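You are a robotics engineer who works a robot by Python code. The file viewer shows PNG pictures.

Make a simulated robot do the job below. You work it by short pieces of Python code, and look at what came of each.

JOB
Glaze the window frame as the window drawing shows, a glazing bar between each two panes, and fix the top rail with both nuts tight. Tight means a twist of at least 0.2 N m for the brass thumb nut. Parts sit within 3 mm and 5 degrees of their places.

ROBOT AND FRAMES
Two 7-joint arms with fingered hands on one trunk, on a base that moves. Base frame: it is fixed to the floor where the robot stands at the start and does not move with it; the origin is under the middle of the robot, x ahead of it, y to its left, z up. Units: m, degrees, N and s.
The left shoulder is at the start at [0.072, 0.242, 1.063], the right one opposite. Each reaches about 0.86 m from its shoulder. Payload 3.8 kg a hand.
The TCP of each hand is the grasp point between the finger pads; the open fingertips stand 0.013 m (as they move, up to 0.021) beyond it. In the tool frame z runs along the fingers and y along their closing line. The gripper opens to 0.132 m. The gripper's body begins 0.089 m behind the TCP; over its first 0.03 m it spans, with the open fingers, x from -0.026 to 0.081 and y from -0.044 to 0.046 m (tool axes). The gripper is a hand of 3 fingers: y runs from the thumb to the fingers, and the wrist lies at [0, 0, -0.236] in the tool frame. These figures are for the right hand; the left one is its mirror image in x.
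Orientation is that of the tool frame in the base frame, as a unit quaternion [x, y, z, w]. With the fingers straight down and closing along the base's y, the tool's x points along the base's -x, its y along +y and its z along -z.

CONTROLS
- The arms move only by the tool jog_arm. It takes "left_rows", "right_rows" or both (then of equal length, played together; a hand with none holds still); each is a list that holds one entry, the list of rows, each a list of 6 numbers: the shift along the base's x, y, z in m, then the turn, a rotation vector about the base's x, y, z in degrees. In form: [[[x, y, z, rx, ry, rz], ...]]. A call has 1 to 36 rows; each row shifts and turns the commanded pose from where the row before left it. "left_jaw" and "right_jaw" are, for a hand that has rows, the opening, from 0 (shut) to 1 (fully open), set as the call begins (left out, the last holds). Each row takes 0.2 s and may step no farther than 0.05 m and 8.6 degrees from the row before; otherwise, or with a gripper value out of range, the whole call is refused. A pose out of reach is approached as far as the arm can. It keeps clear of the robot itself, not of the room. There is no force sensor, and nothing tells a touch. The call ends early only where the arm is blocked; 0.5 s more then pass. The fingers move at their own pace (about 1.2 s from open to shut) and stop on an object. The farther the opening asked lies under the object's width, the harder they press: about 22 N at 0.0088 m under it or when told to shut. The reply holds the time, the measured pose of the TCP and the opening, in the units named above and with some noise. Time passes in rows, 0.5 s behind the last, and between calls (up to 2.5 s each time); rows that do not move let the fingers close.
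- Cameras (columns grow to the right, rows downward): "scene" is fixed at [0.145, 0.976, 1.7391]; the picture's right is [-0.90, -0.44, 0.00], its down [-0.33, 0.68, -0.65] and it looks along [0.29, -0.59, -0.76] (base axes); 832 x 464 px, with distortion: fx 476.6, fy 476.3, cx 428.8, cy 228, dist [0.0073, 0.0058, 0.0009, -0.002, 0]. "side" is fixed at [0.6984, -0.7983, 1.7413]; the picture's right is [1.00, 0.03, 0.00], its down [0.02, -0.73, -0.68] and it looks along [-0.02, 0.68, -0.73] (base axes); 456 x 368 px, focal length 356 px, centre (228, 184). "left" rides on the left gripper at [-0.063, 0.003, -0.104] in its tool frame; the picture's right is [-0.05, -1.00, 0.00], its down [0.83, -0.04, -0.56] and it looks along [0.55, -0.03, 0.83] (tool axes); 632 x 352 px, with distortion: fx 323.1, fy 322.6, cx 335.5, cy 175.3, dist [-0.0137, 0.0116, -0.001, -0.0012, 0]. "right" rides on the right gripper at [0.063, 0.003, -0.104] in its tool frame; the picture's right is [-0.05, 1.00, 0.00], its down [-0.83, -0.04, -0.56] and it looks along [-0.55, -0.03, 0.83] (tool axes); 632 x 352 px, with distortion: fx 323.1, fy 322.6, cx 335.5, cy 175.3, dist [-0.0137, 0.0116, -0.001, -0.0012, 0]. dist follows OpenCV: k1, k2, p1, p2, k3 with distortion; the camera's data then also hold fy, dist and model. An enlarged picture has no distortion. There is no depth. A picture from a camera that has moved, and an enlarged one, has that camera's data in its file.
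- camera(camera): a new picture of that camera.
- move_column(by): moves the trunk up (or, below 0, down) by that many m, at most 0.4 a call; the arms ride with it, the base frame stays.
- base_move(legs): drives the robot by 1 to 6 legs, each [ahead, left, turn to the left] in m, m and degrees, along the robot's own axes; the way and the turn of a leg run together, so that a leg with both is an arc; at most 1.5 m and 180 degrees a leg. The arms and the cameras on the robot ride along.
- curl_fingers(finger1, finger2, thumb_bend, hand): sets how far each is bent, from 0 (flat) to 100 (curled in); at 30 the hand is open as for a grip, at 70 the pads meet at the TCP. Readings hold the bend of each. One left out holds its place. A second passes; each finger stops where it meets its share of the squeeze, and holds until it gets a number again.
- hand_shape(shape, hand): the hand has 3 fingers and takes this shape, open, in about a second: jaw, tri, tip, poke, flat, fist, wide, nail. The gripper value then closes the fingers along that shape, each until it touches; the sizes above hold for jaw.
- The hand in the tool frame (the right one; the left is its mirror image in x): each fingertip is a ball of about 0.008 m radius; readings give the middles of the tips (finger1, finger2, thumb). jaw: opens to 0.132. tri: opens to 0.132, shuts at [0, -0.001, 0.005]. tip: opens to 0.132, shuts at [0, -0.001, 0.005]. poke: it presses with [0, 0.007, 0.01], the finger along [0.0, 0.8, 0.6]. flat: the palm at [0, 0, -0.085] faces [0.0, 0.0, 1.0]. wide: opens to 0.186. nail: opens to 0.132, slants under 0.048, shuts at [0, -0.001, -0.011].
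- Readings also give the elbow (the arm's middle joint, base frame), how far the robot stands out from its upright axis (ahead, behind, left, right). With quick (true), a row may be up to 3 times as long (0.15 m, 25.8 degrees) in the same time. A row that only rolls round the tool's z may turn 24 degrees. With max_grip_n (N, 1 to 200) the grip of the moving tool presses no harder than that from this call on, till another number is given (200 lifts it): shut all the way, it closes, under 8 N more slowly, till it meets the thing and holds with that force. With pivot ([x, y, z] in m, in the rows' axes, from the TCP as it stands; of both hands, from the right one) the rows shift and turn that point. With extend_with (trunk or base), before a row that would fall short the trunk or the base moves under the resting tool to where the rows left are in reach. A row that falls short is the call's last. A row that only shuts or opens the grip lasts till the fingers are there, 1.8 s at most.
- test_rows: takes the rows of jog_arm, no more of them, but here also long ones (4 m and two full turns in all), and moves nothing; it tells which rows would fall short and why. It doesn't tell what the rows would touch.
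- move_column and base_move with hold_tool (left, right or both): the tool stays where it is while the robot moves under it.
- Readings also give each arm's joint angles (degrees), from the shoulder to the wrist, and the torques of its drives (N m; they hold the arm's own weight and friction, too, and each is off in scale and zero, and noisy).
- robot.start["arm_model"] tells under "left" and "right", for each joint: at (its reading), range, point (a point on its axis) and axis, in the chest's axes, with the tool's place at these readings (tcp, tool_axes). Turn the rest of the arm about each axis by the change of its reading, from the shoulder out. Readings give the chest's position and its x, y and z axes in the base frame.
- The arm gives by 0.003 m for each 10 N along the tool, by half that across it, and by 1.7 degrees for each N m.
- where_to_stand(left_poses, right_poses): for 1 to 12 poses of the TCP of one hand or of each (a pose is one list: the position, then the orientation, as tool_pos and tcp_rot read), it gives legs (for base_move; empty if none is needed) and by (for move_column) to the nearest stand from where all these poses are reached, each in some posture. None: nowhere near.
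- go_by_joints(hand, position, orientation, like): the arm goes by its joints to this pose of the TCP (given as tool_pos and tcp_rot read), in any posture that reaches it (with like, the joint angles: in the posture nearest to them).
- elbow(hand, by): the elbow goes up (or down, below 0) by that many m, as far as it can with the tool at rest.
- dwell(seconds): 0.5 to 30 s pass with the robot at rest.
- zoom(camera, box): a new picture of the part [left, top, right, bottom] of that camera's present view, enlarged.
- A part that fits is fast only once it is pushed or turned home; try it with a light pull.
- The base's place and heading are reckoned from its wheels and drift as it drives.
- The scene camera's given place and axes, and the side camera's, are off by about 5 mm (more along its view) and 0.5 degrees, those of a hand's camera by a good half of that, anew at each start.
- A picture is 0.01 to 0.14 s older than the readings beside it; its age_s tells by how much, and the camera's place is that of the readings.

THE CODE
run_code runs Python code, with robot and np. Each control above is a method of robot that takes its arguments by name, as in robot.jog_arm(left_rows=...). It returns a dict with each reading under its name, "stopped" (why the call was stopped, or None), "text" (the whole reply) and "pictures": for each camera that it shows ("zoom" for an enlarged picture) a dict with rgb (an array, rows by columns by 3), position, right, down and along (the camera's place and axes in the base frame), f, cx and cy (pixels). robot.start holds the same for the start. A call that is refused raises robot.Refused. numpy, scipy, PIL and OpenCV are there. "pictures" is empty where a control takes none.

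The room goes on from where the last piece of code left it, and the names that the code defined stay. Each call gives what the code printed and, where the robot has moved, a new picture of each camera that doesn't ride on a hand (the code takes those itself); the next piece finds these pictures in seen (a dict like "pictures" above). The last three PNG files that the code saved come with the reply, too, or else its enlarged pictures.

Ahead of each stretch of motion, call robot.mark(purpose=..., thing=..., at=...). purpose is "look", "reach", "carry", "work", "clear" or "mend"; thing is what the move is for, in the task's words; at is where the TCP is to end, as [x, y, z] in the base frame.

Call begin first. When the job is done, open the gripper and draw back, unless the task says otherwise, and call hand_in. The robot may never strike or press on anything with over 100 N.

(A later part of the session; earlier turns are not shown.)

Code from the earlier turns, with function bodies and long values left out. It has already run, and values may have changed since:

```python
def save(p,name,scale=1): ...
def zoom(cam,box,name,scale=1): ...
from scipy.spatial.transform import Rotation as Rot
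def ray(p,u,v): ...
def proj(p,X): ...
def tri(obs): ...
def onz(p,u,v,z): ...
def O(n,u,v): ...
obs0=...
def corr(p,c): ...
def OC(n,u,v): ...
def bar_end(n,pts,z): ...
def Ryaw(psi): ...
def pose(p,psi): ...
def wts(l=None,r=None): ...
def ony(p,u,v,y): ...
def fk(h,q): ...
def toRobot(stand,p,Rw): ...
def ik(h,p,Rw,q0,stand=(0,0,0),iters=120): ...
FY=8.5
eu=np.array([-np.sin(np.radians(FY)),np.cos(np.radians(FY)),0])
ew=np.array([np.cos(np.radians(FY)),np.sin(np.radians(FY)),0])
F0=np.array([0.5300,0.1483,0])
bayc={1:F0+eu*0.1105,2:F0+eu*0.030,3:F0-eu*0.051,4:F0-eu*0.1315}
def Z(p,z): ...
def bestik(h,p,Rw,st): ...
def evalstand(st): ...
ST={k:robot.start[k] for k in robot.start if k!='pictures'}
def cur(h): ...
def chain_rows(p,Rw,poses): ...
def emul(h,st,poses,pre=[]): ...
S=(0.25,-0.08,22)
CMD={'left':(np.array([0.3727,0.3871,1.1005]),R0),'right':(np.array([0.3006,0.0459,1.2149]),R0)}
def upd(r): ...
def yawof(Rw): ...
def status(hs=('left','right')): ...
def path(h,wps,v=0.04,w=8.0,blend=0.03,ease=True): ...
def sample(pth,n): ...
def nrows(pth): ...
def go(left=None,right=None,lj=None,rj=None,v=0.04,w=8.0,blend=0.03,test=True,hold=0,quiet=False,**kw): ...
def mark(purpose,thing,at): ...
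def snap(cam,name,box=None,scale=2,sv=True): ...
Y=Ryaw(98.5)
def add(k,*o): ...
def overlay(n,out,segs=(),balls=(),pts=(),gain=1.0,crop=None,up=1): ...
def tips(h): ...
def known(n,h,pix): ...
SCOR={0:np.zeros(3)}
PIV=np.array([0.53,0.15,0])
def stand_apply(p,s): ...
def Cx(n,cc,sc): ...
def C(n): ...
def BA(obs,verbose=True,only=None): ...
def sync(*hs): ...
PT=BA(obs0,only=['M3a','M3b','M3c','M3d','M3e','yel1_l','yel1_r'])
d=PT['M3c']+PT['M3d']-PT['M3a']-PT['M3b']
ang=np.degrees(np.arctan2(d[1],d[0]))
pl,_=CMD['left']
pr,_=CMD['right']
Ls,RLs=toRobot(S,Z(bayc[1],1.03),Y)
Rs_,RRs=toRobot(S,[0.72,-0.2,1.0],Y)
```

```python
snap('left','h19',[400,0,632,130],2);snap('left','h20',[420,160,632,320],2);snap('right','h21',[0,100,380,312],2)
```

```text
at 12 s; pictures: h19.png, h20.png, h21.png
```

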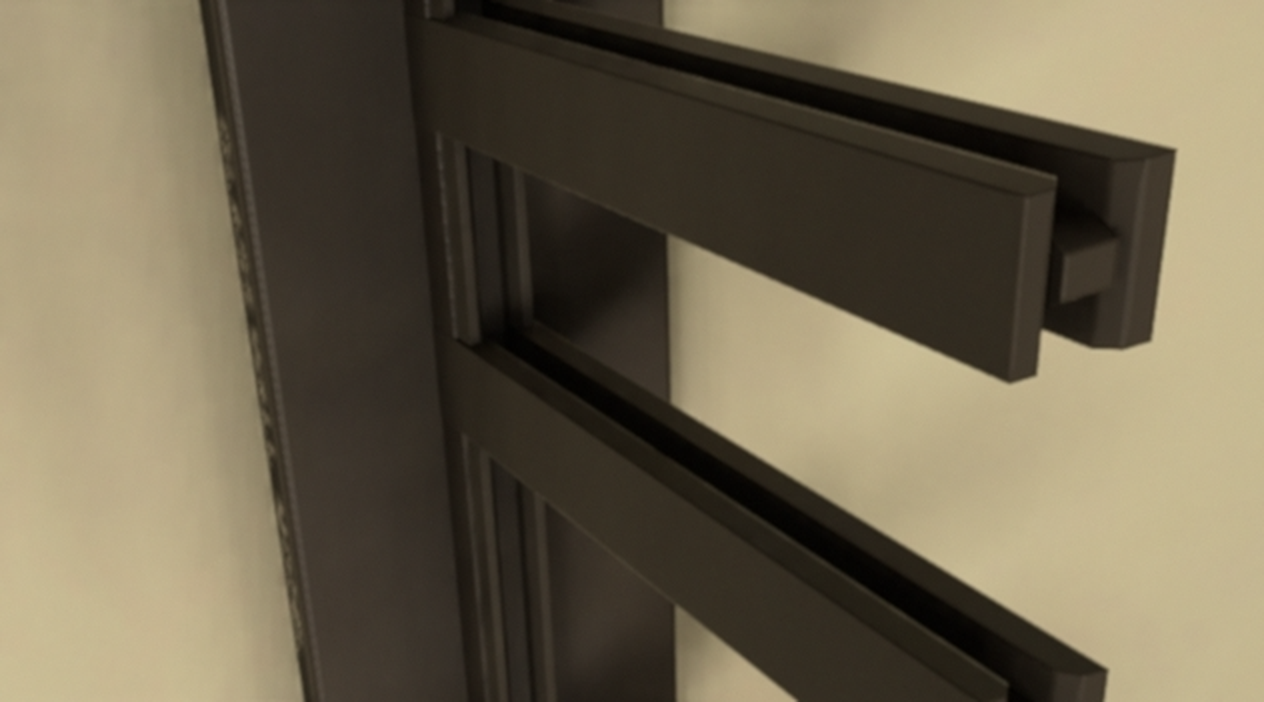

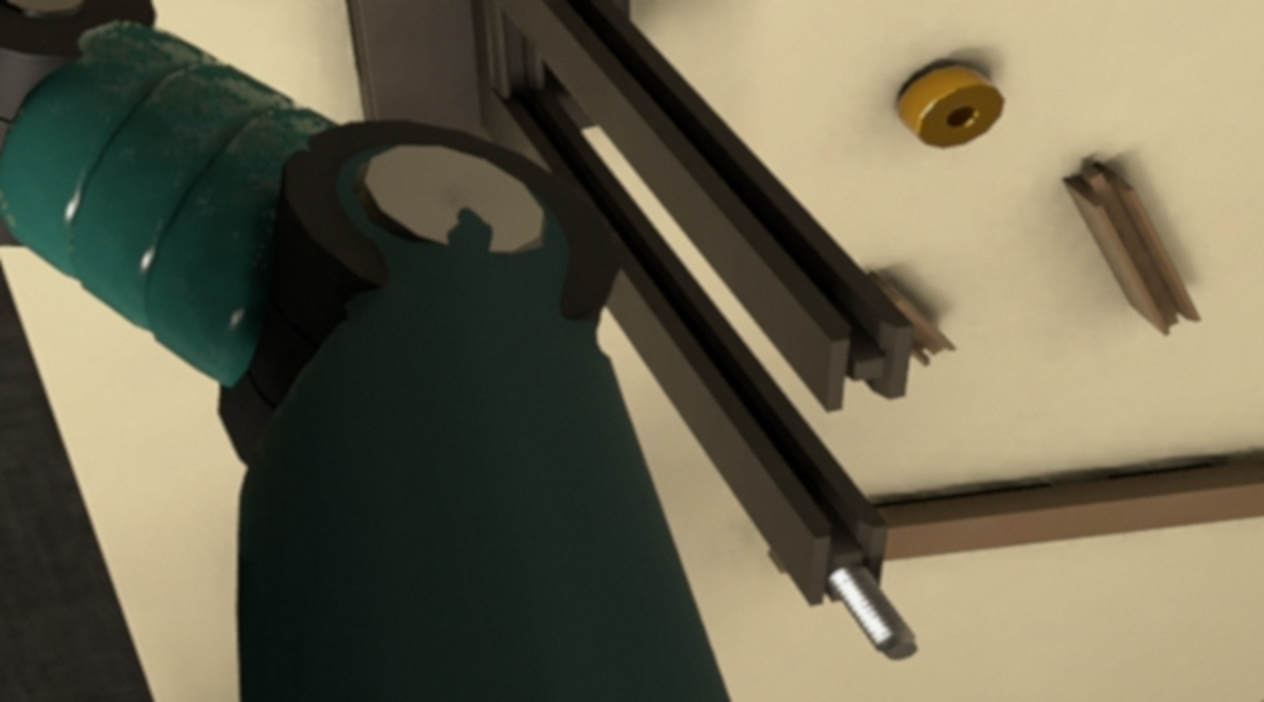

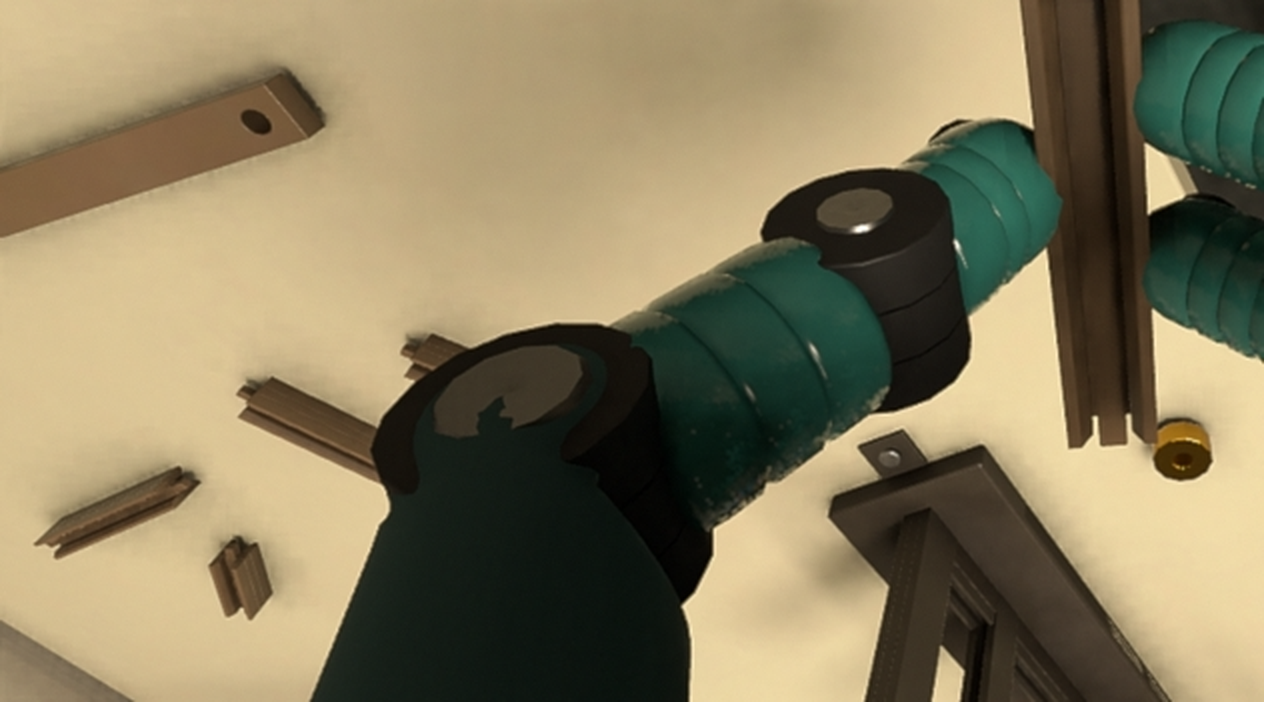

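```python
add('p2',('h19',1088,270)); add('p4',('h20',868,370)); add('studR',('h20',901,647)); add('nutB',('h20',961,116)); add('L1a',('h20',1166,333)); add('L1b',('h20',1197,320))
add('railnear',('h21',256,121)); add('screwR',('h21',889,457)); add('nutA',('h21',1183,460))
add('p2FL',('h19',1022,196),('a2',695,572)); add('p2FR',('h19',1008,381),('a2',609,586)); add('p2BL',('h19',1176,150),('a2',695,615),('h5',559,603)); add('p2BR',('h19',1151,340),('a2',613,628),('h5',580,558))
PT=BA(obs0,only=['p2','p3','p4','studL','studR','nutA','nutB','p2FL','p2FR','p2BL','p2BR','railnear','L1a','L1b'])
th=np.radians(22); al=Rot.from_euler('z',-11,degrees=True).apply([0.25,-0.08,0])[:2]/(np.sin(th/2)/(th/2)); print(al)
mark('carry','yellow pane and glazing bar',Z(bayc[1],1.03))
r=robot.base_move(legs=[[float(al[0]),float(al[1]),22.0]]); upd(r); print(r['text'])
CURSTAND=1; SCOR[1]=np.zeros(3)
for h in CMD: CMD[h]=cur(h)
snap('left','i1');snap('right','i2')
```

```text
scene [ 4.4134  4.0361 -2.7229] [ 0.0098 -0.0148  0.2432]
side [ 0.0968 -3.0067  2.8307] [-0.3391  0.1908 -0.0634]
left [ 0.1149  2.3365 -3.4823] [0.0531 0.0643 0.0365]
right [ 2.798  -1.0954 -0.0432] [-0.3487 -0.2428 -0.2921]
nutA [ 0.4347 -0.0218  0.7762] [0.7 0.7 0.5 0.6 1.3]
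nutB [ 0.7001 -0.0474  0.7768] [0.4 0.2 0.3 0.5 0.1 0.1]
studL [0.5051 0.3152 0.9692] [0.1 0.2 0.3]
studR [ 0.5551 -0.0144  0.97  ] [0.2 0.1 0.2 0.1 0.2 0.1]
railnear [ 0.7013 -0.2685  0.7779] [0.1 1.  1.  0.2 0.1 0.6 0.9]
p2 [0.5207 0.21   0.9522] [0.4 0.7 0.3 0.1 0.2]
p3 [0.53   0.1505 0.952 ] [0.1 0.3 0.2 0.2]
p4 [0.5451 0.0495 0.9523] [0.2 0.4 0.2 0.2 0.1]
L1a [ 0.7976 -0.1619  0.7779] [0.7 0.3 0.2 0.1]
L1b [ 0.806  -0.156   0.7782] [0.6 0.4 0.4 0.5]
p2FL [0.5129 0.2185 0.9508] [0.1 0.5]
p2FR [0.5165 0.1987 0.9504] [0.1 0.5]
p2BL [0.5263 0.2206 0.9519] [0.1 0.4 0.5]
p2BR [0.5293 0.2012 0.9518] [0.  0.3 0.3]
[ 0.2316 -0.127 ]
time: 14.1
left_tool_pos: [0.51, 0.2605, 1.032]
left_tcp_rot: [0.759, -0.651, 0.002, 0.0]
left_opening: 0.0007
left_shape: jaw
left_bend: [70.0, 70.0, 70.0]
left_fingertips: [[-0.0117, 0.0069, 0.0047], [0.0121, 0.0066, 0.0056], [0.0001, -0.0082, 0.0034]]
left_joint angles: [10.6, 140.0, 39.5, 118.1, -42.8, 79.5, 38.1]
left_joint torques: [7.27, 5.82, 4.39, -3.77, 0.03, -0.03, -0.2]
left_elbow: [0.2385, 0.3898, 1.2993]
right_tool_pos: [0.7172, -0.1979, 0.9998]
right_tcp_rot: [0.759, -0.652, -0.002, -0.001]
right_opening: 0.0075
right_shape: jaw
right_bend: [68.0, 68.0, 68.0]
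right_fingertips: [[0.0127, 0.013, 0.0045], [-0.0118, 0.0125, 0.005], [-0.0009, -0.0128, 0.0044]]
right_joint angles: [114.8, 97.1, -61.4, 124.0, 115.2, -99.7, -109.1]
right_joint torques: [6.94, 2.19, 6.03, -2.13, 0.03, -0.14, -0.14]
right_elbow: [0.6391, -0.4813, 1.1747]
trunk travel left (down, up): [-0.375, 0.107]
robot x, y, heading: [0.2466, -0.0802, 22.2]
stands out: [0.449, 0.28, 0.512, 0.589]
chest position: [0.2861, -0.062, 1.0736]
chest axes: [[0.8273, 0.3353, -0.4506], [-0.3755, 0.9268, 0.0003], [0.4178, 0.169, 0.8927]]
at 14 s; pictures: scene, side, i1.png, i2.png
```

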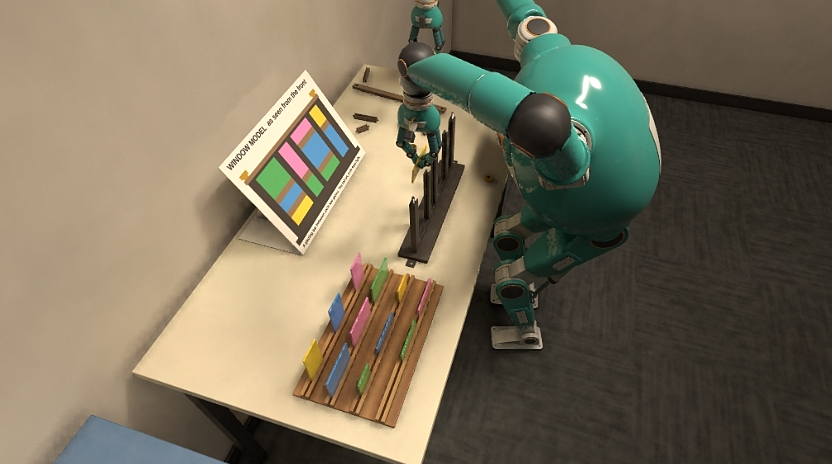

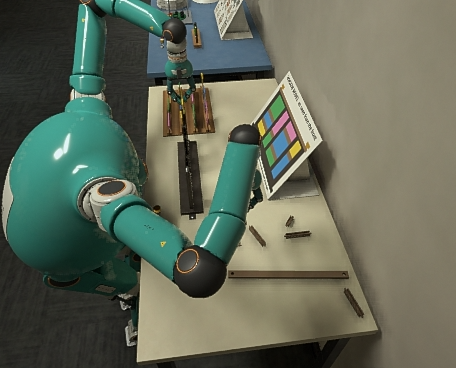

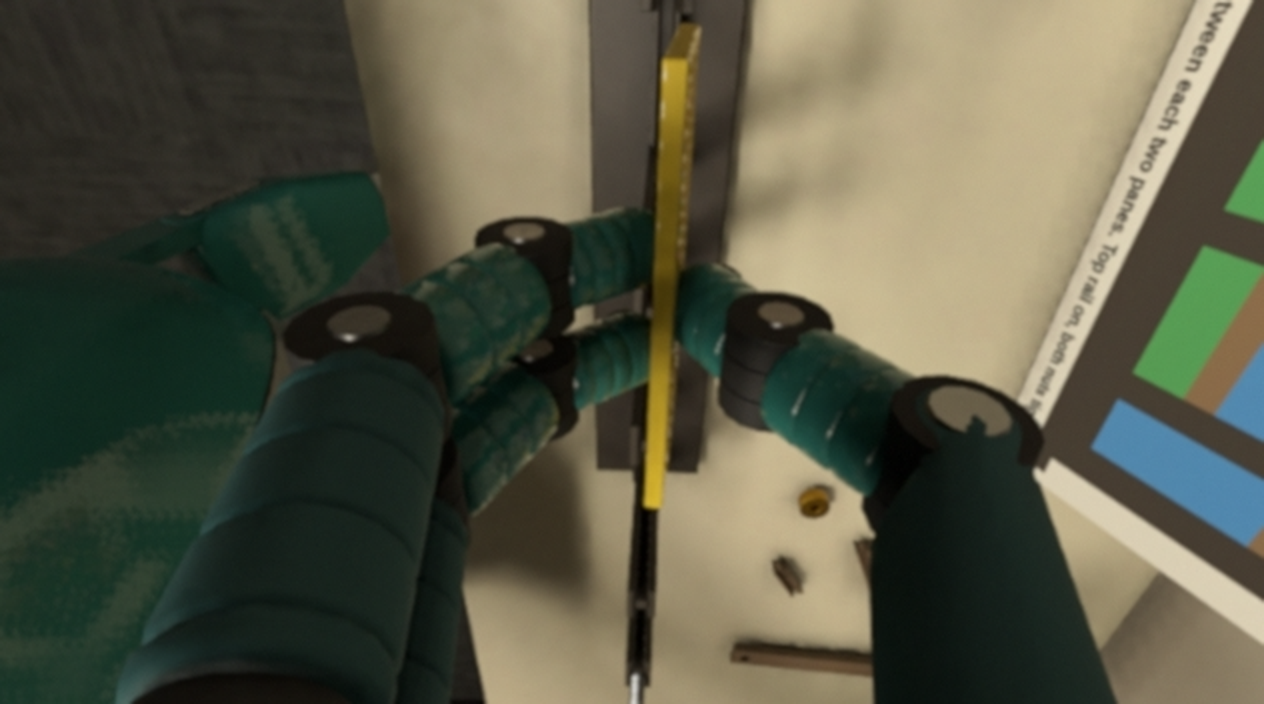

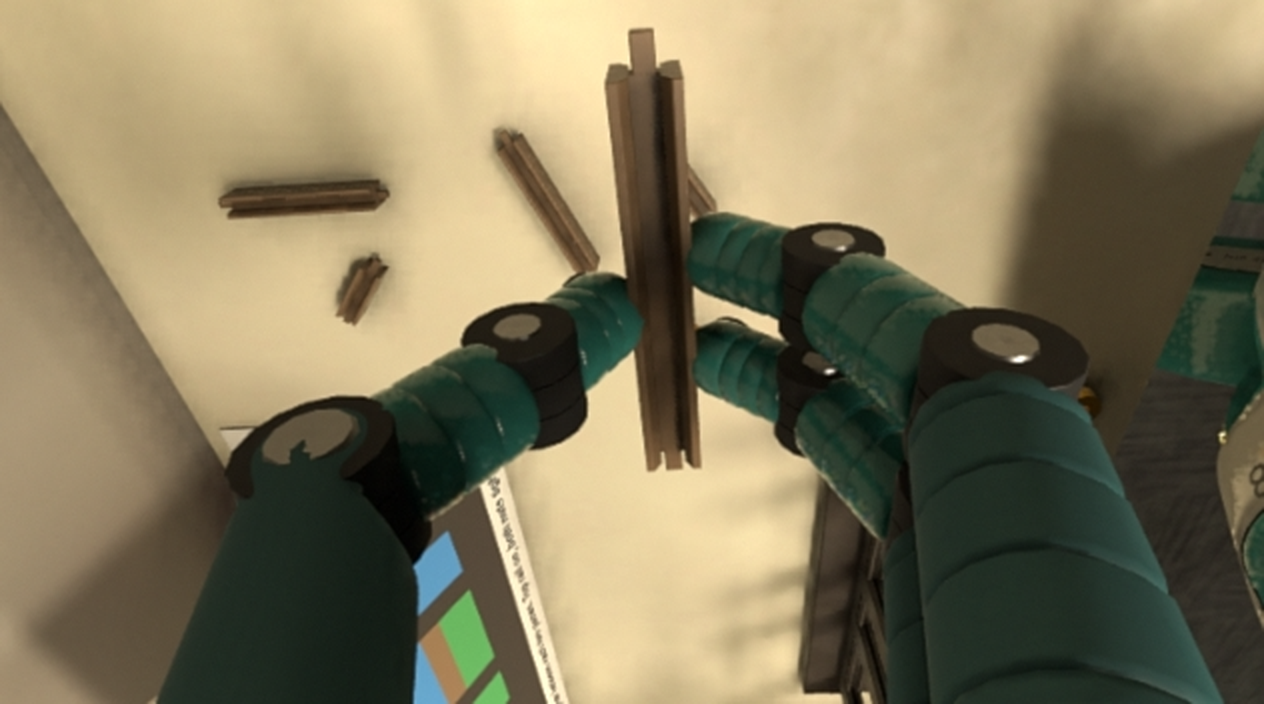

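```python
snap('left','i3',[250,215,490,352],2);snap('left','i4',[220,0,460,135],2);snap('right','i5',[90,40,330,175],2)
```

```text
at 14 s; pictures: i3.png, i4.png, i5.png
```

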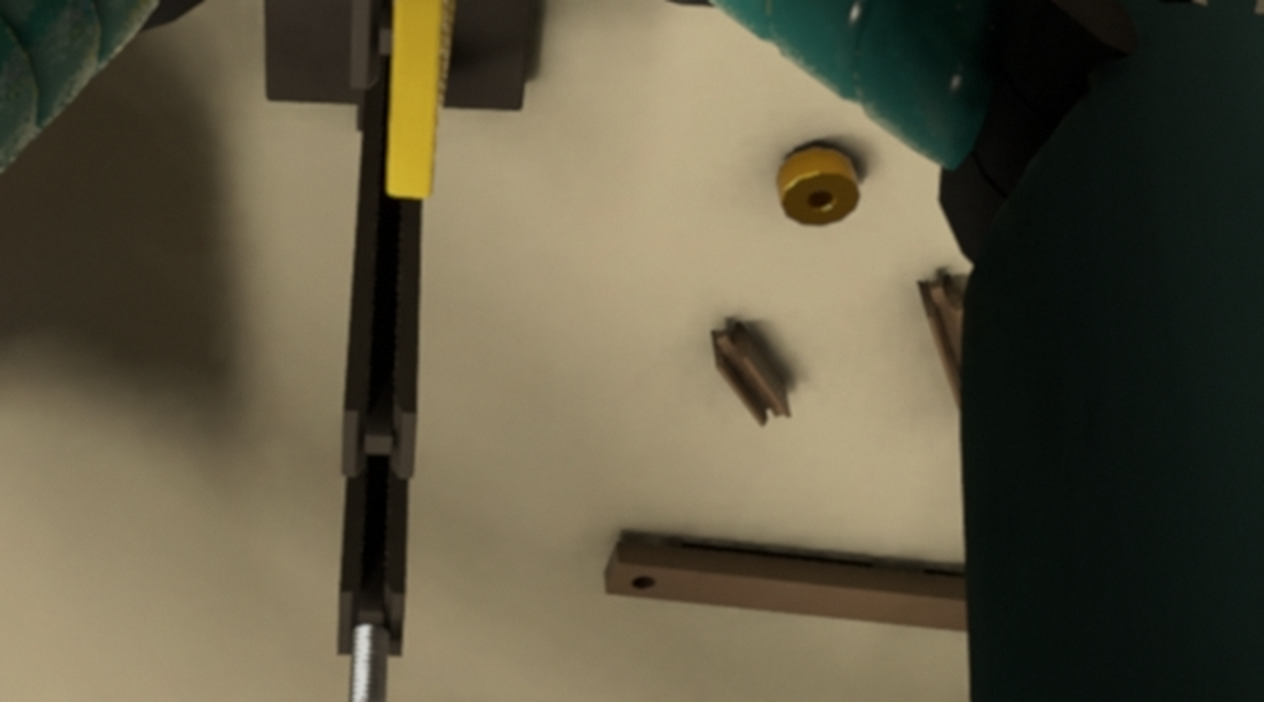

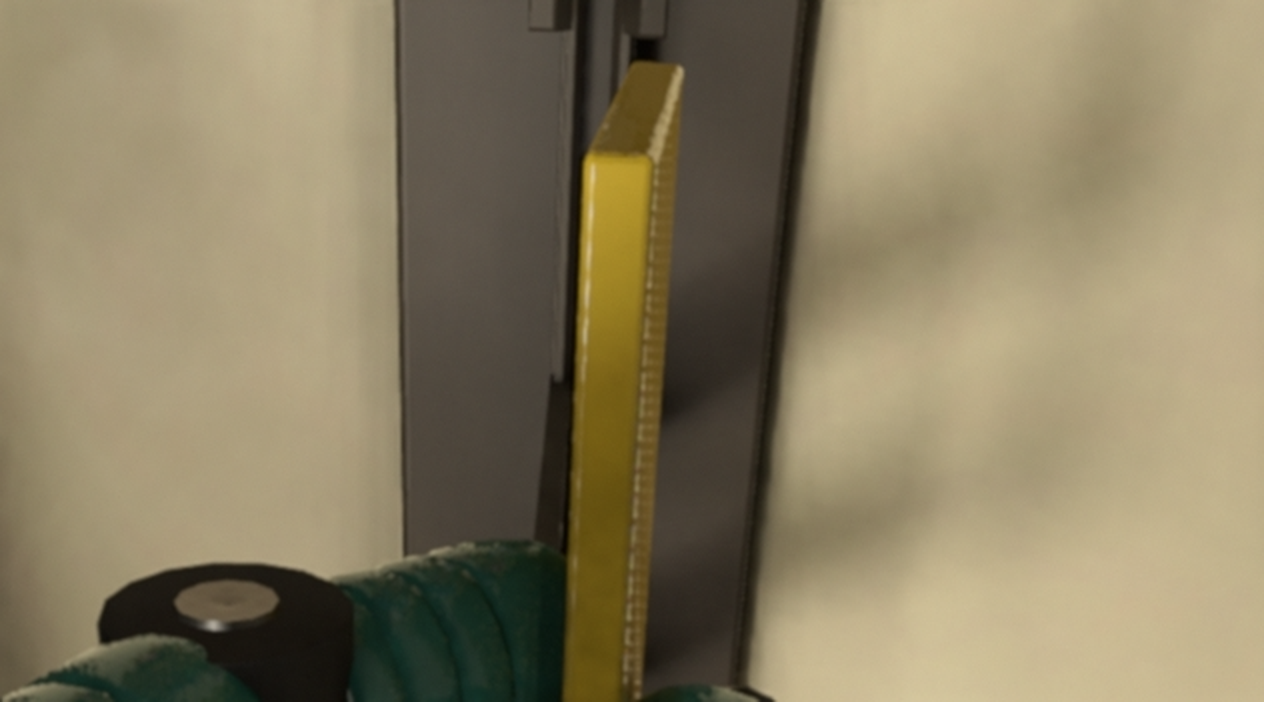

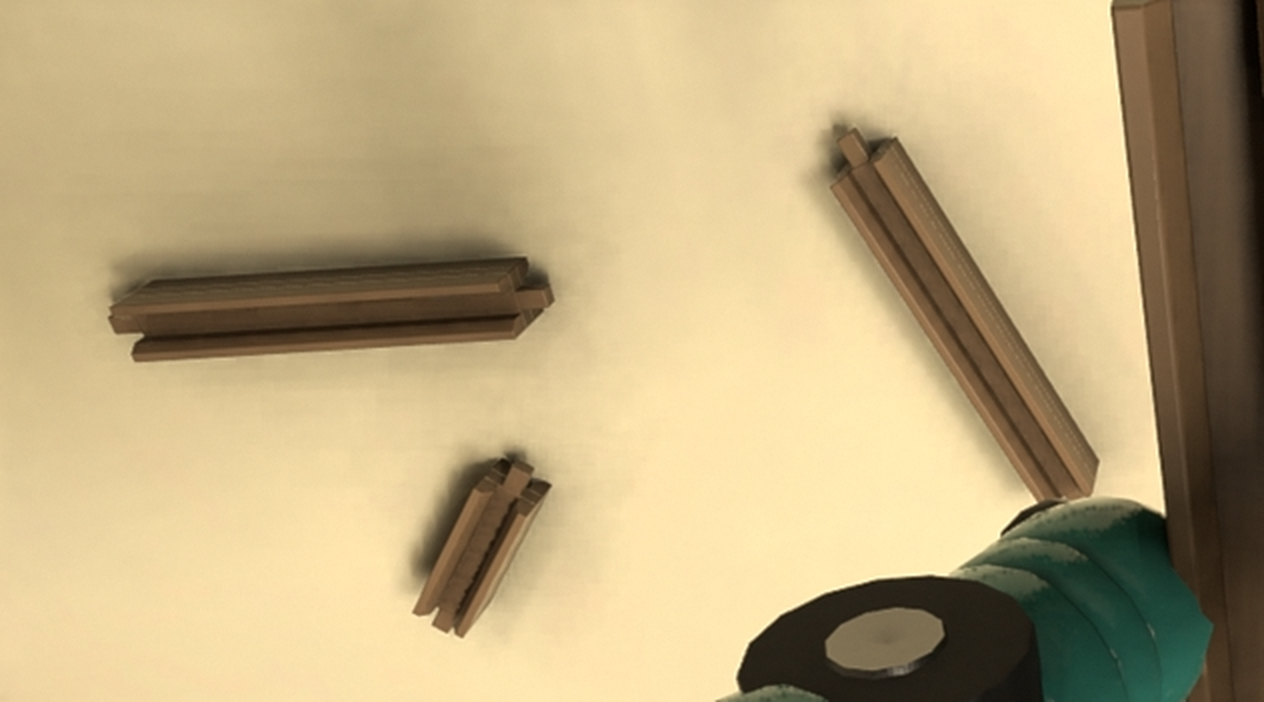

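```python
snap('scene','i6',[385,135,465,215],1.8);snap('side','i7',[150,70,215,135],2.5);snap('right','i8',[330,230,550,352],2)
```

```text
at 14 s; pictures: i6.png, i7.png, i8.png
```

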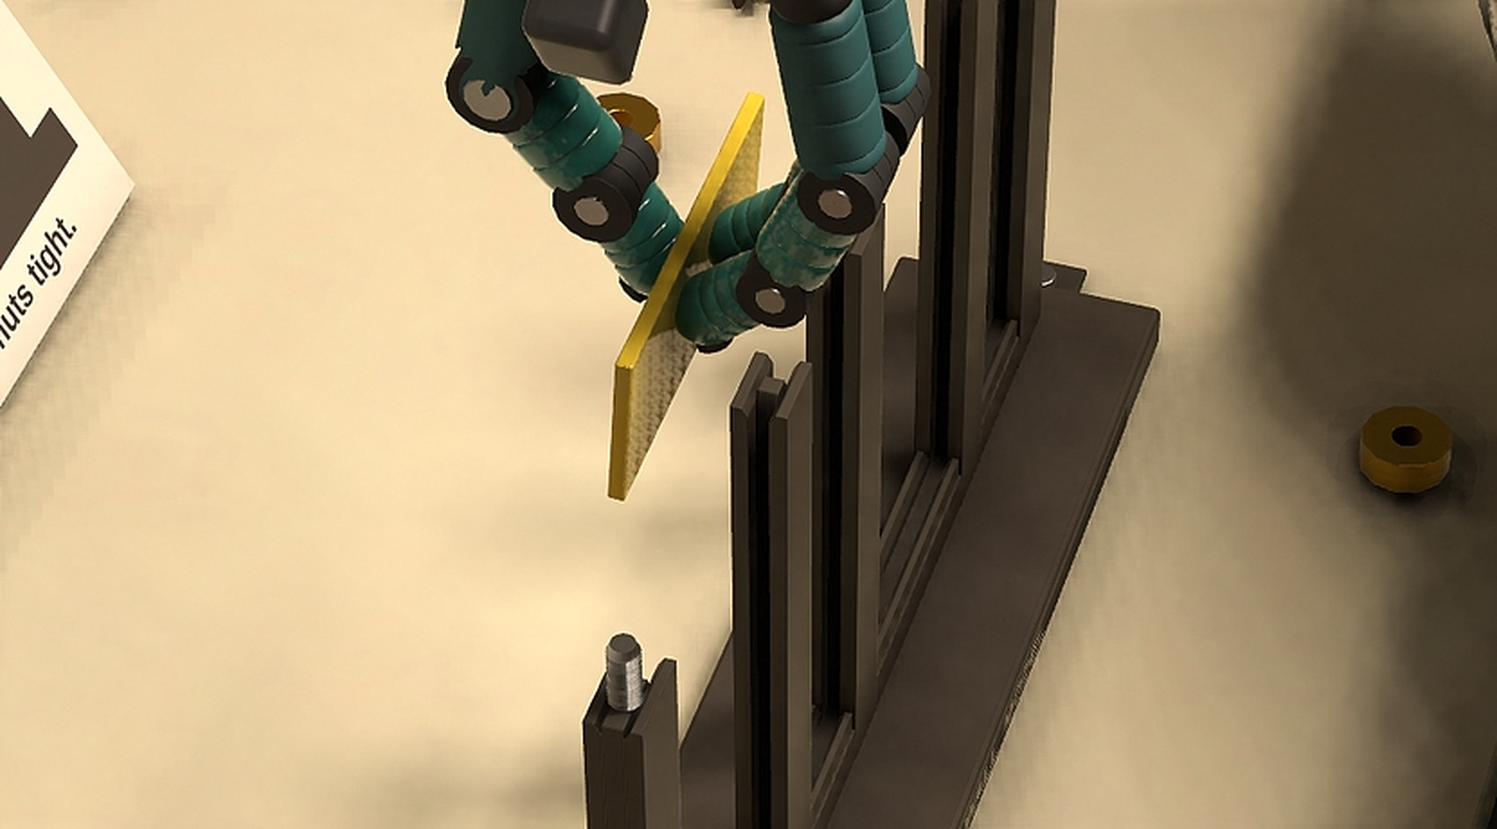

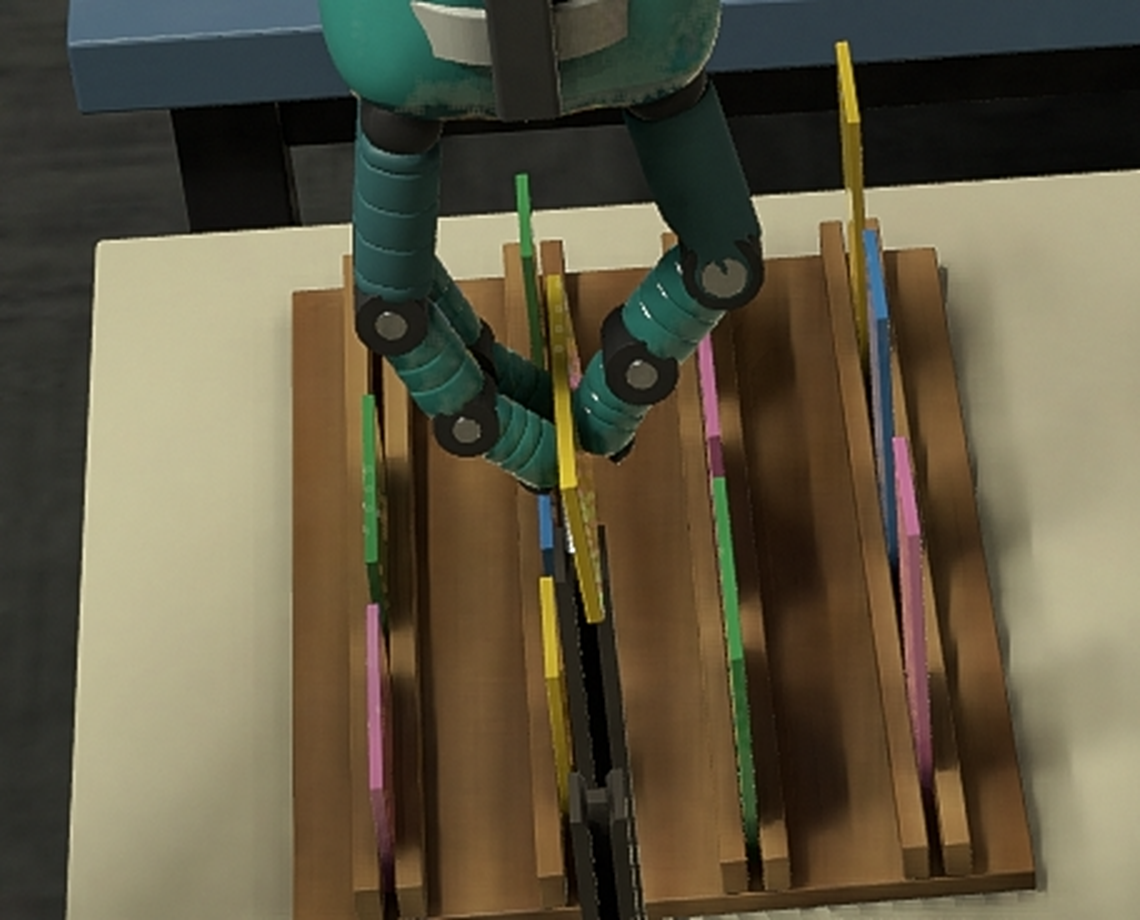

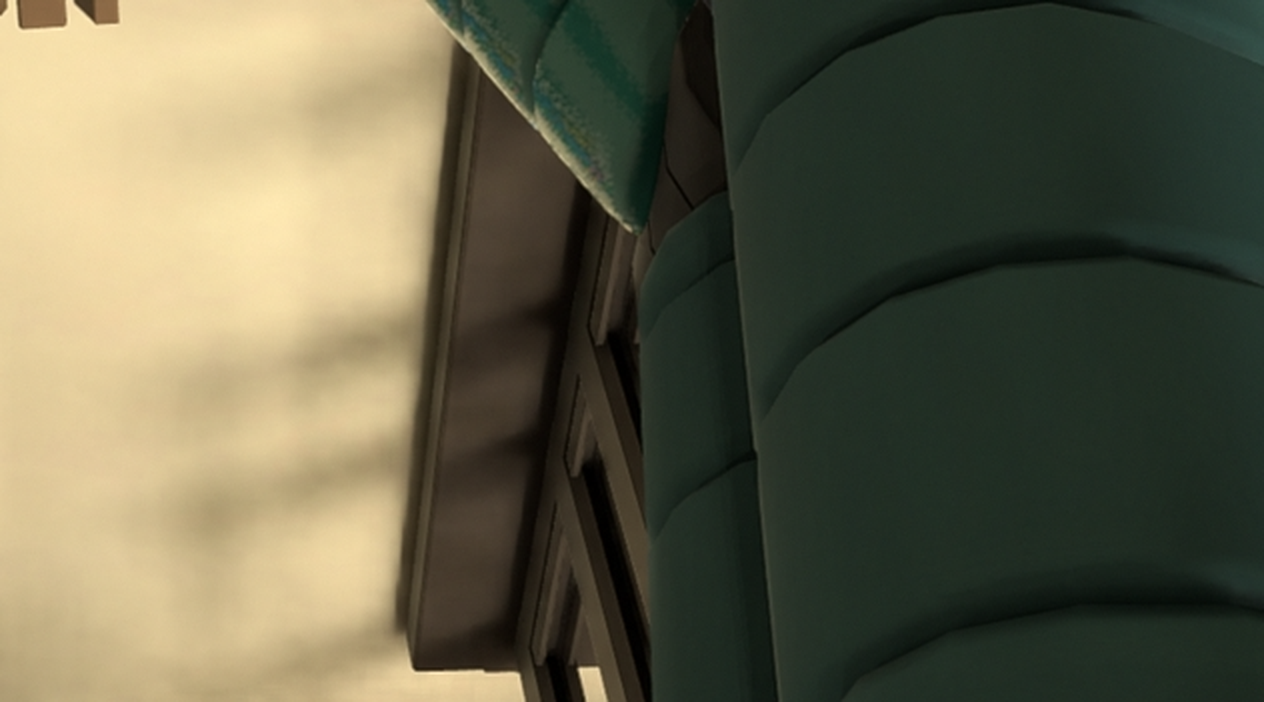

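```python
add('p4',('i3',378,442)); add('nutB',('i3',820,198)); add('railnear',('i3',643,582)); add('S1a',('i3',764,424)); add('S1b',('i3',789,415)); add('baseRF',('i3',268,99))
add('L1b',('i5',835,186)); add('baseLB',('i8',416,668))
add('L2a',('i5',133,358),('d2',1020,466),('d3',228,162)); add('L2b',('i5',515,335),('d2',750,497),('d3',603,232))
add('L2c',('i5',115,310),('d2',1024,499),('d3',247,132)); add('L2d',('i5',500,288),('d2',751,530),('d3',617,199))
add('S2a',('i5',418,612),('d2',836,301),('d3',273,381)); add('S2b',('i5',479,490),('d2',782,396),('d3',445,316))
add('S2c',('i5',460,636),('d2',808,293),('d3',298,409)); add('S2d',('i5',523,514),('d2',750,384),('d3',470,341))
add('Y_tl',('i4',617,155),('i6',625,366),('i7',554,277)); add('Y_bl',('i4',657,64),('i6',617,497)); add('Y_tr',('i3',409,196),('i6',757,94),('i7',568,486))
add('p2',('i6',773,384),('i7',597,795)); add('studL',('i6',624,642)); add('nutA',('i6',1406,435)); add('p2BL',('i6',731,406)); add('p2BR',('i6',758,352)); add('p2FL',('i6',787,423)); add('p2FR',('i6',811,363))
PT=BA(obs0,only=['p2','p3','p4','studL','studR','p2FL','p2FR','p2BL','p2BR','Y_tl','Y_bl','Y_tr','L2a','L2b','L2c','L2d','S2a','S2b','S2c','S2d'])
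def setframe():
    global F0,eu,ew,FY
    Q=np.array([PT[k][:2] for k in('studL','p2','p3','p4','studR')]); m=Q.mean(0); d=np.linalg.svd(Q-m)[2][0]; d*=np.sign(d[1])
    eu=np.r_[d,0]; ew=np.array([d[1],-d[0],0]); mid=(Q[0]+Q[-1])/2; F0=np.r_[m+d*((mid-m)@d),0]; FY=np.degrees(np.arctan2(ew[1],ew[0]))
    print('frame',F0,FY)
def toF(X): X=np.array(X); return np.array([(X-F0)@eu,(X-F0)@ew,X[2]])*1000
def frF(u,w,z): return F0+(eu*u+ew*w+np.array([0,0,z]))/1000
setframe()
for k in ['studL','p2','p3','p4','studR','p2FL','p2FR','p2BL','p2BR','Y_tl','Y_bl','Y_tr','baseLF','baseLB','baseRF']: print(k,toF(PT[k]).round(1))
```

```text
scene [ 4.0295  2.9153 -2.1477] [-0.0571 -0.0052  0.2258]
side [ 2.3328 -0.6325  3.0588] [-0.2394  0.0966 -0.0139]
left [ 0.4347  2.04   -3.9661] [-0.0743 -0.0481 -0.0778]
right [ 2.7086 -1.0991  0.9943] [-0.3261 -0.1984 -0.2437]
stand 1 [ 5.775  -3.1597] -0.07209855002891939
studL [0.5053 0.3154 0.9693] [0.3 0.1 0.2 0.3]
studR [ 0.5553 -0.0142  0.9696] [0.5 0.2 0.4 0.2 0.1 0.5]
baseLB [0.5404 0.3437 0.7737] [0.1 1.1 2.7]
railfar [ 1.0352 -0.2615  0.7773] [0.2 0.1 1.5]
p2 [0.5208 0.2101 0.952 ] [0.5 0.6 0.4 0.1 0.3 0.3 0.4]
p3 [0.5302 0.1507 0.9516] [0.2 0.3 0.4 0.2]
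p4 [0.5454 0.0497 0.9516] [0.3 0.5 0.1 0.3 0.8 0.7]
p2FL [0.513  0.2186 0.9504] [0.1 0.6 0.2]
p2FR [0.5164 0.1987 0.9505] [0.3 0.4 0.6]
p2BL [0.5264 0.2207 0.9515] [0.2 0.4 0.4 0.3]
p2BR [0.5293 0.2012 0.9516] [0.1 0.2 0.3 0.4]
L2a [ 0.9526 -0.106   0.7774] [0.2 0.4 0.5]
L2b [ 0.8732 -0.119   0.7771] [0.2 1.  0.9]
L2c [ 0.9535 -0.1165  0.7771] [0.1 1.  0.5]
L2d [ 0.8743 -0.1294  0.7774] [0.2 1.2 0.5]
S2a [ 0.9055 -0.0483  0.7778] [1.1 1.  0.2]
S2b [ 0.8866 -0.082   0.7768] [0.1 0.2 0.1]
S2c [ 0.8973 -0.0436  0.777 ] [0.1 0.2 0.1]
S2d [ 0.8779 -0.0772  0.7768] [0.2 0.6 0.3]
Y_tl [0.5078 0.305  1.0409] [0.1 0.1 0.1]
Y_bl [0.5109 0.3055 1.0024] [0. 0.]
Y_tr [0.522  0.2143 1.0414] [0.1 0.1 0.2]
frame [0.5302 0.1505 0.    ] 8.646896201605077
studL [166.7   0.2 969.3]
p2 [ 60.3  -0.3 952. ]
p3 [  0.2   0.1 951.6]
p4 [-102.    -0.1  951.6]
studR [-166.7    0.1  969.6]
p2FL [ 69.9  -6.7 950.4]
p2FR [ 49.7  -6.4 950.5]
p2BL [ 69.9   6.8 951.5]
p2BR [ 50.2   6.8 951.6]
Y_tl [ 156.     1.2 1040.9]
Y_bl [ 156.     4.2 1002.4]
Y_tr [  64.2    1.5 1041.4]
baseLF [188.4 -39.3 773.4]
baseLB [189.4  39.2 773.7]
baseRF [-188.   -38.5  773. ]
at 14 s; pictures: none, as the robot has not moved
```

```python
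def cur(h):
    p=np.array(ST[h+'_tool_pos']); Rw=Rot.from_quat(ST[h+'_tcp_rot']); s=SCOR[CURSTAND]; Rz=Rot.from_rotvec([0,0,s[2]])
    return Rz.apply(p-PIV)+PIV+np.array([s[0],s[1],0]),Rz*Rw
for h in CMD: CMD[h]=cur(h)
BAYU={1:111,2:30,3:-51,4:-132}; ZTOP=951.6
HELD={}
def set_held(h,c,au,az):
    """c: reference point (world); au: part's long axis (roughly +eu); az: part's up axis"""
    p,Rw=cur(h); au=au/np.linalg.norm(au); az=az-au*(az@au); az/=np.linalg.norm(az); aw=np.cross(au,az)
    Ro=Rot.from_matrix(np.stack([aw,au,az],1))
    HELD[h]=(Rw.inv().apply(c-p),Rw.inv()*Ro)
    Rf=Rot.from_matrix(np.stack([ew,eu,[0,0,1]],1))
    print('held: at',toF(c).round(1),'rot(w,u,z)',np.degrees((Rf.inv()*Ro).as_rotvec()).round(2),'in tool mm',(HELD[h][0]*1000).round(1))
def place(h,u,w,z):
    Rf=Rot.from_matrix(np.stack([ew,eu,[0,0,1]],1)); o,Ro=HELD[h]; Rw=Rf*Ro.inv()
    return frF(u,w,z)-Rw.apply(o),Rw
tl,tr,bl=PT['Y_tl'],PT['Y_tr'],PT['Y_bl']
set_held('left',(tl+tr)/2+(bl-tl),tl-tr,tl-bl)
t=place('left',111,0,ZTOP+7)
mark('carry','yellow pane',t[0])
go(left=[t],v=0.02)
snap('left','j1',[200,0,480,260],2);snap('scene','j2',[385,150,455,220],1.8);snap('side','j3',[160,85,210,135],2.5)
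```

```text
held: at [ 110.1    4.4 1002.7] rot(w,u,z) [-0.32 -4.55  0.21] in tool mm [-2.5 -2.3 29.3]
left pos [0.5131 0.2584 0.9899] err mm [-0.7  0.6  1.9] yaw 98.8 roterr [0.11 0.22 0.28] open 0.0007 q [ -2. 140.  45. 119. -47.  78.  40.] elb [0.27 0.4  1.28]
t 15.4 stopped None chest [0.2858, -0.0621, 1.0738]
at 15 s; pictures: scene, side, j1.png, j2.png, j3.png
```

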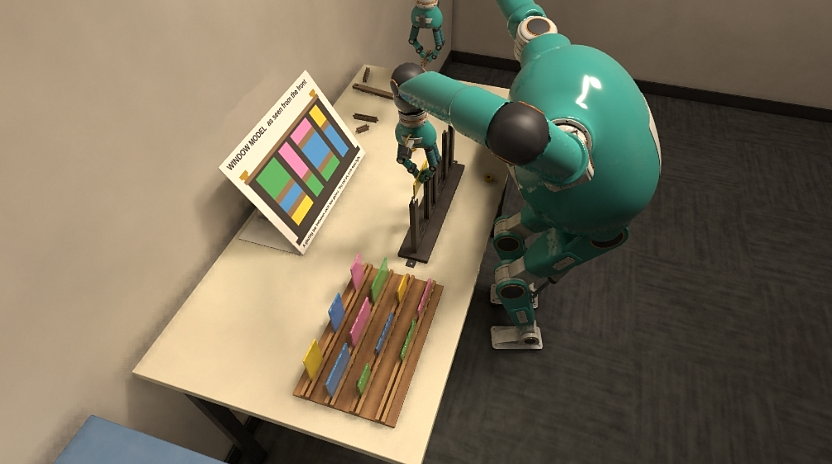

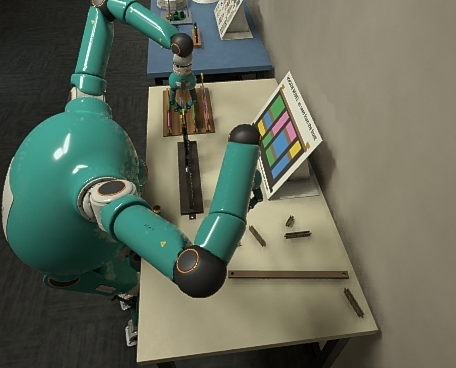

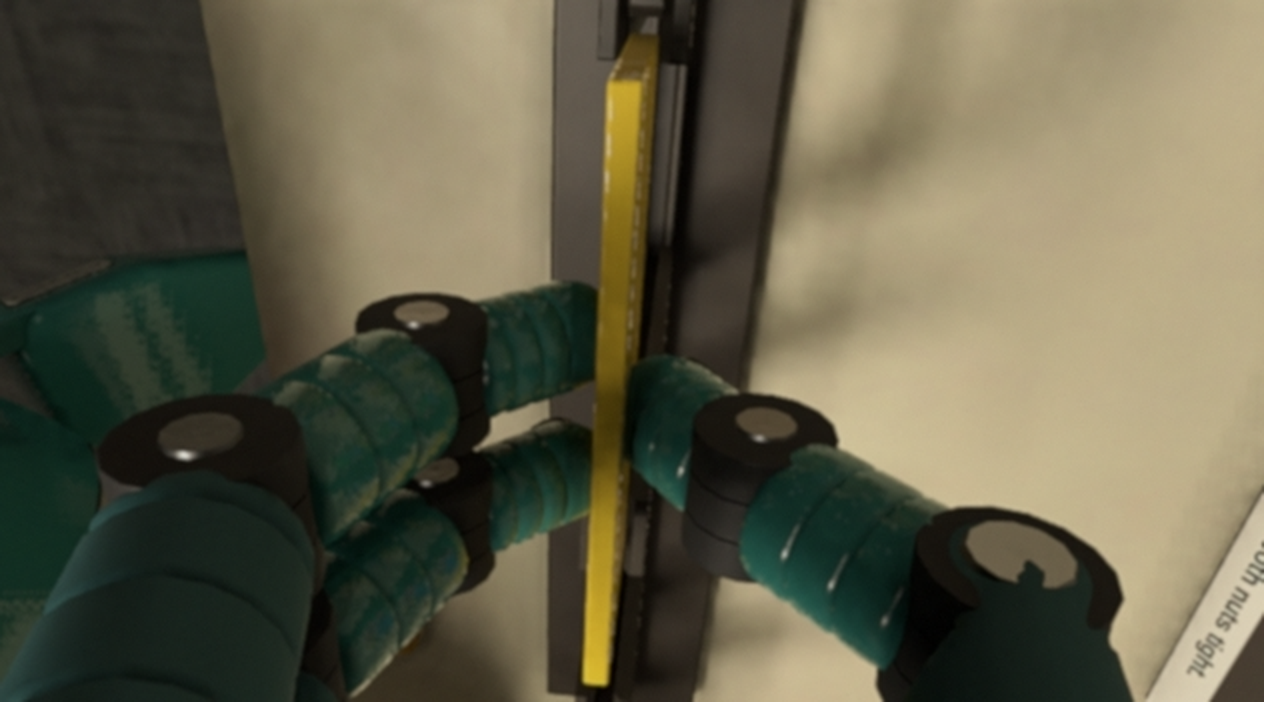

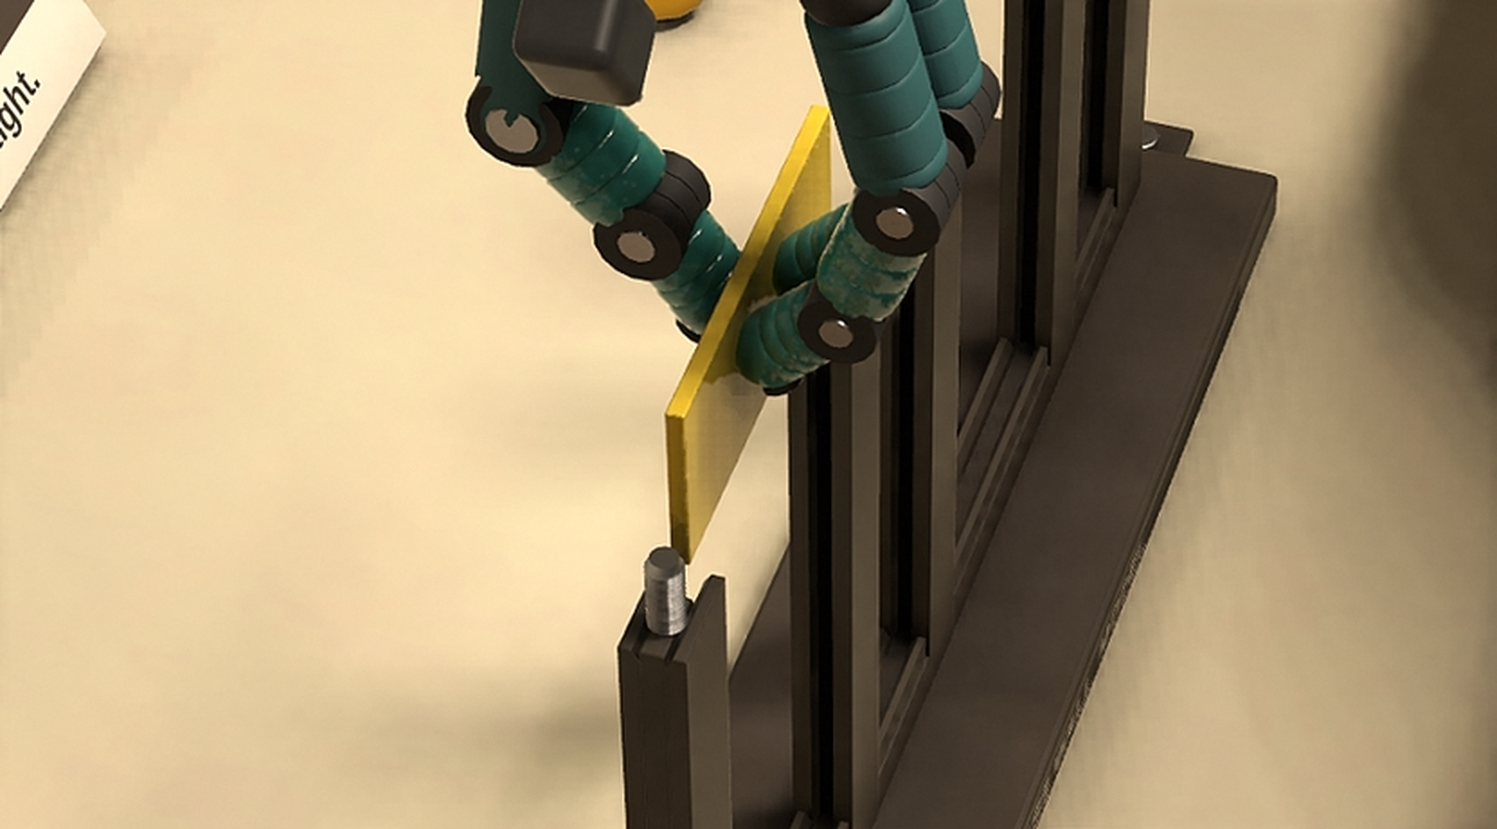

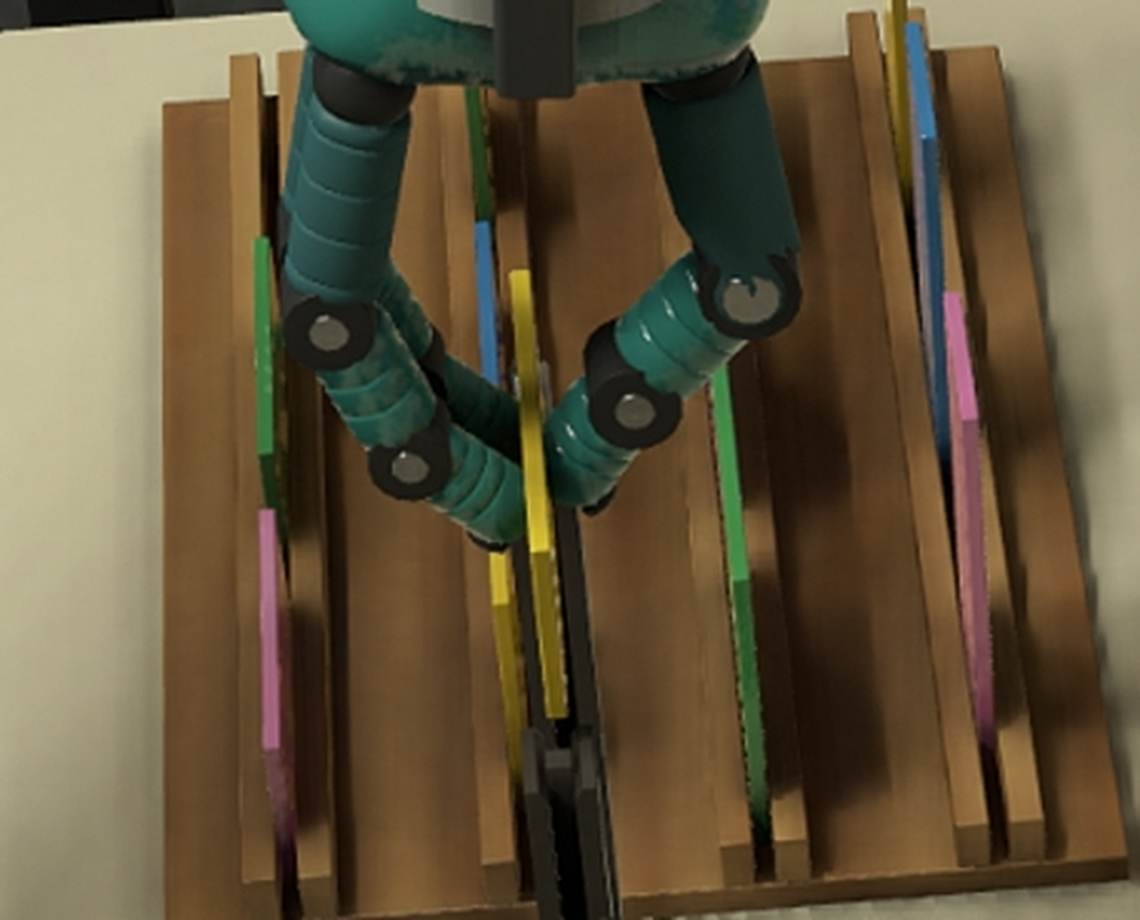

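```python
def T(*o):
    X,e=tri([OC(*a) for a in o]); print(toF(X).round(1),(e*1000).round(1)); return X
tl=T(('j2',676,415),('j3',520,271),('j1',625,79)); tr=T(('j2',817,106),('j3',540,551),('j1',596,684))
def onu(n,u_,v_,u):
    o,d=ray(*OC(n,u_,v_)); t=(u/1000-(o-F0)@eu)/(d@eu); return o+t*d
def onw(n,u_,v_,w=0):
    o,d=ray(*OC(n,u_,v_)); t=(w/1000-(o-F0)@ew)/(d@ew); return o+t*d
print(toF(onu('j3',557,716,65)),toF(onu('j3',558,757,60)))
def heldnow(h):
    p,Rw=cur(h); o,Ro=HELD[h]; return p+Rw.apply(o),Rw*Ro
print(toF(heldnow('left')[0]))
```

```text
[156.8   0.2 998. ] [0.3 0.4 0.6]
[ 64.9   0.9 997.6] [0.8 0.3 0.7]
[ 65.       0.4568 958.5564] [ 60.      -0.0905 952.5759]
[111.7816  -0.6728 960.4897]
at 15 s; pictures: none, as the robot has not moved
```

```python
def descend(h,dz_slow,dz_all,dxy=(0,0,0),Rn=None,vs=0.006,vf=0.02,**kw):
    p,Rw=CMD[h]; Rn=Rw if Rn is None else Rn
    zs=[];z=0
    while z<dz_all-1e-6:
        z=min(dz_all,z+(vs if z<dz_slow-1e-6 else (vf if dz_all-z>vf*1.3 else max(0.006,(dz_all-z)*0.6)))); zs.append(z)
    ps=[(p+np.array(dxy)-[0,0,z],Rn) for z in zs]
    if np.linalg.norm(dxy)>0.0012: ps=[(p+np.array(dxy)-[0,0,0.002],Rn)]+ps
    r=robot.jog_arm(**{h+'_rows':[chain_rows(p,Rw,ps)]},**kw); upd(r)
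    if r['stopped']: print(r['text']); CMD[h]=cur(h)
    else: CMD[h]=ps[-1]
    status((h,)); print(ST[h+'_joint torques'])
mark('carry','yellow pane',CMD['left'][0]-[0,0,0.093])
descend('left',0.018,0.093,dxy=-ew*0.0003)
snap('scene','j2',[385,165,465,245],1.8);snap('left','j1')
```

```text
left pos [0.5121 0.2575 0.8962] err mm [-1.4 -0.2  1.2] yaw 98.9 roterr [0.11 0.22 0.44] open 0.0005 q [-17. 140.  48. 125. -60.  66.  47.] elb [0.3  0.41 1.26]
t 17.5 stopped None chest [0.2858, -0.0621, 1.0741]
[9.05, 3.7, 4.55, -1.71, -0.02, -0.11, -0.19]
at 17 s; pictures: scene, side, j2.png, j1.png
```

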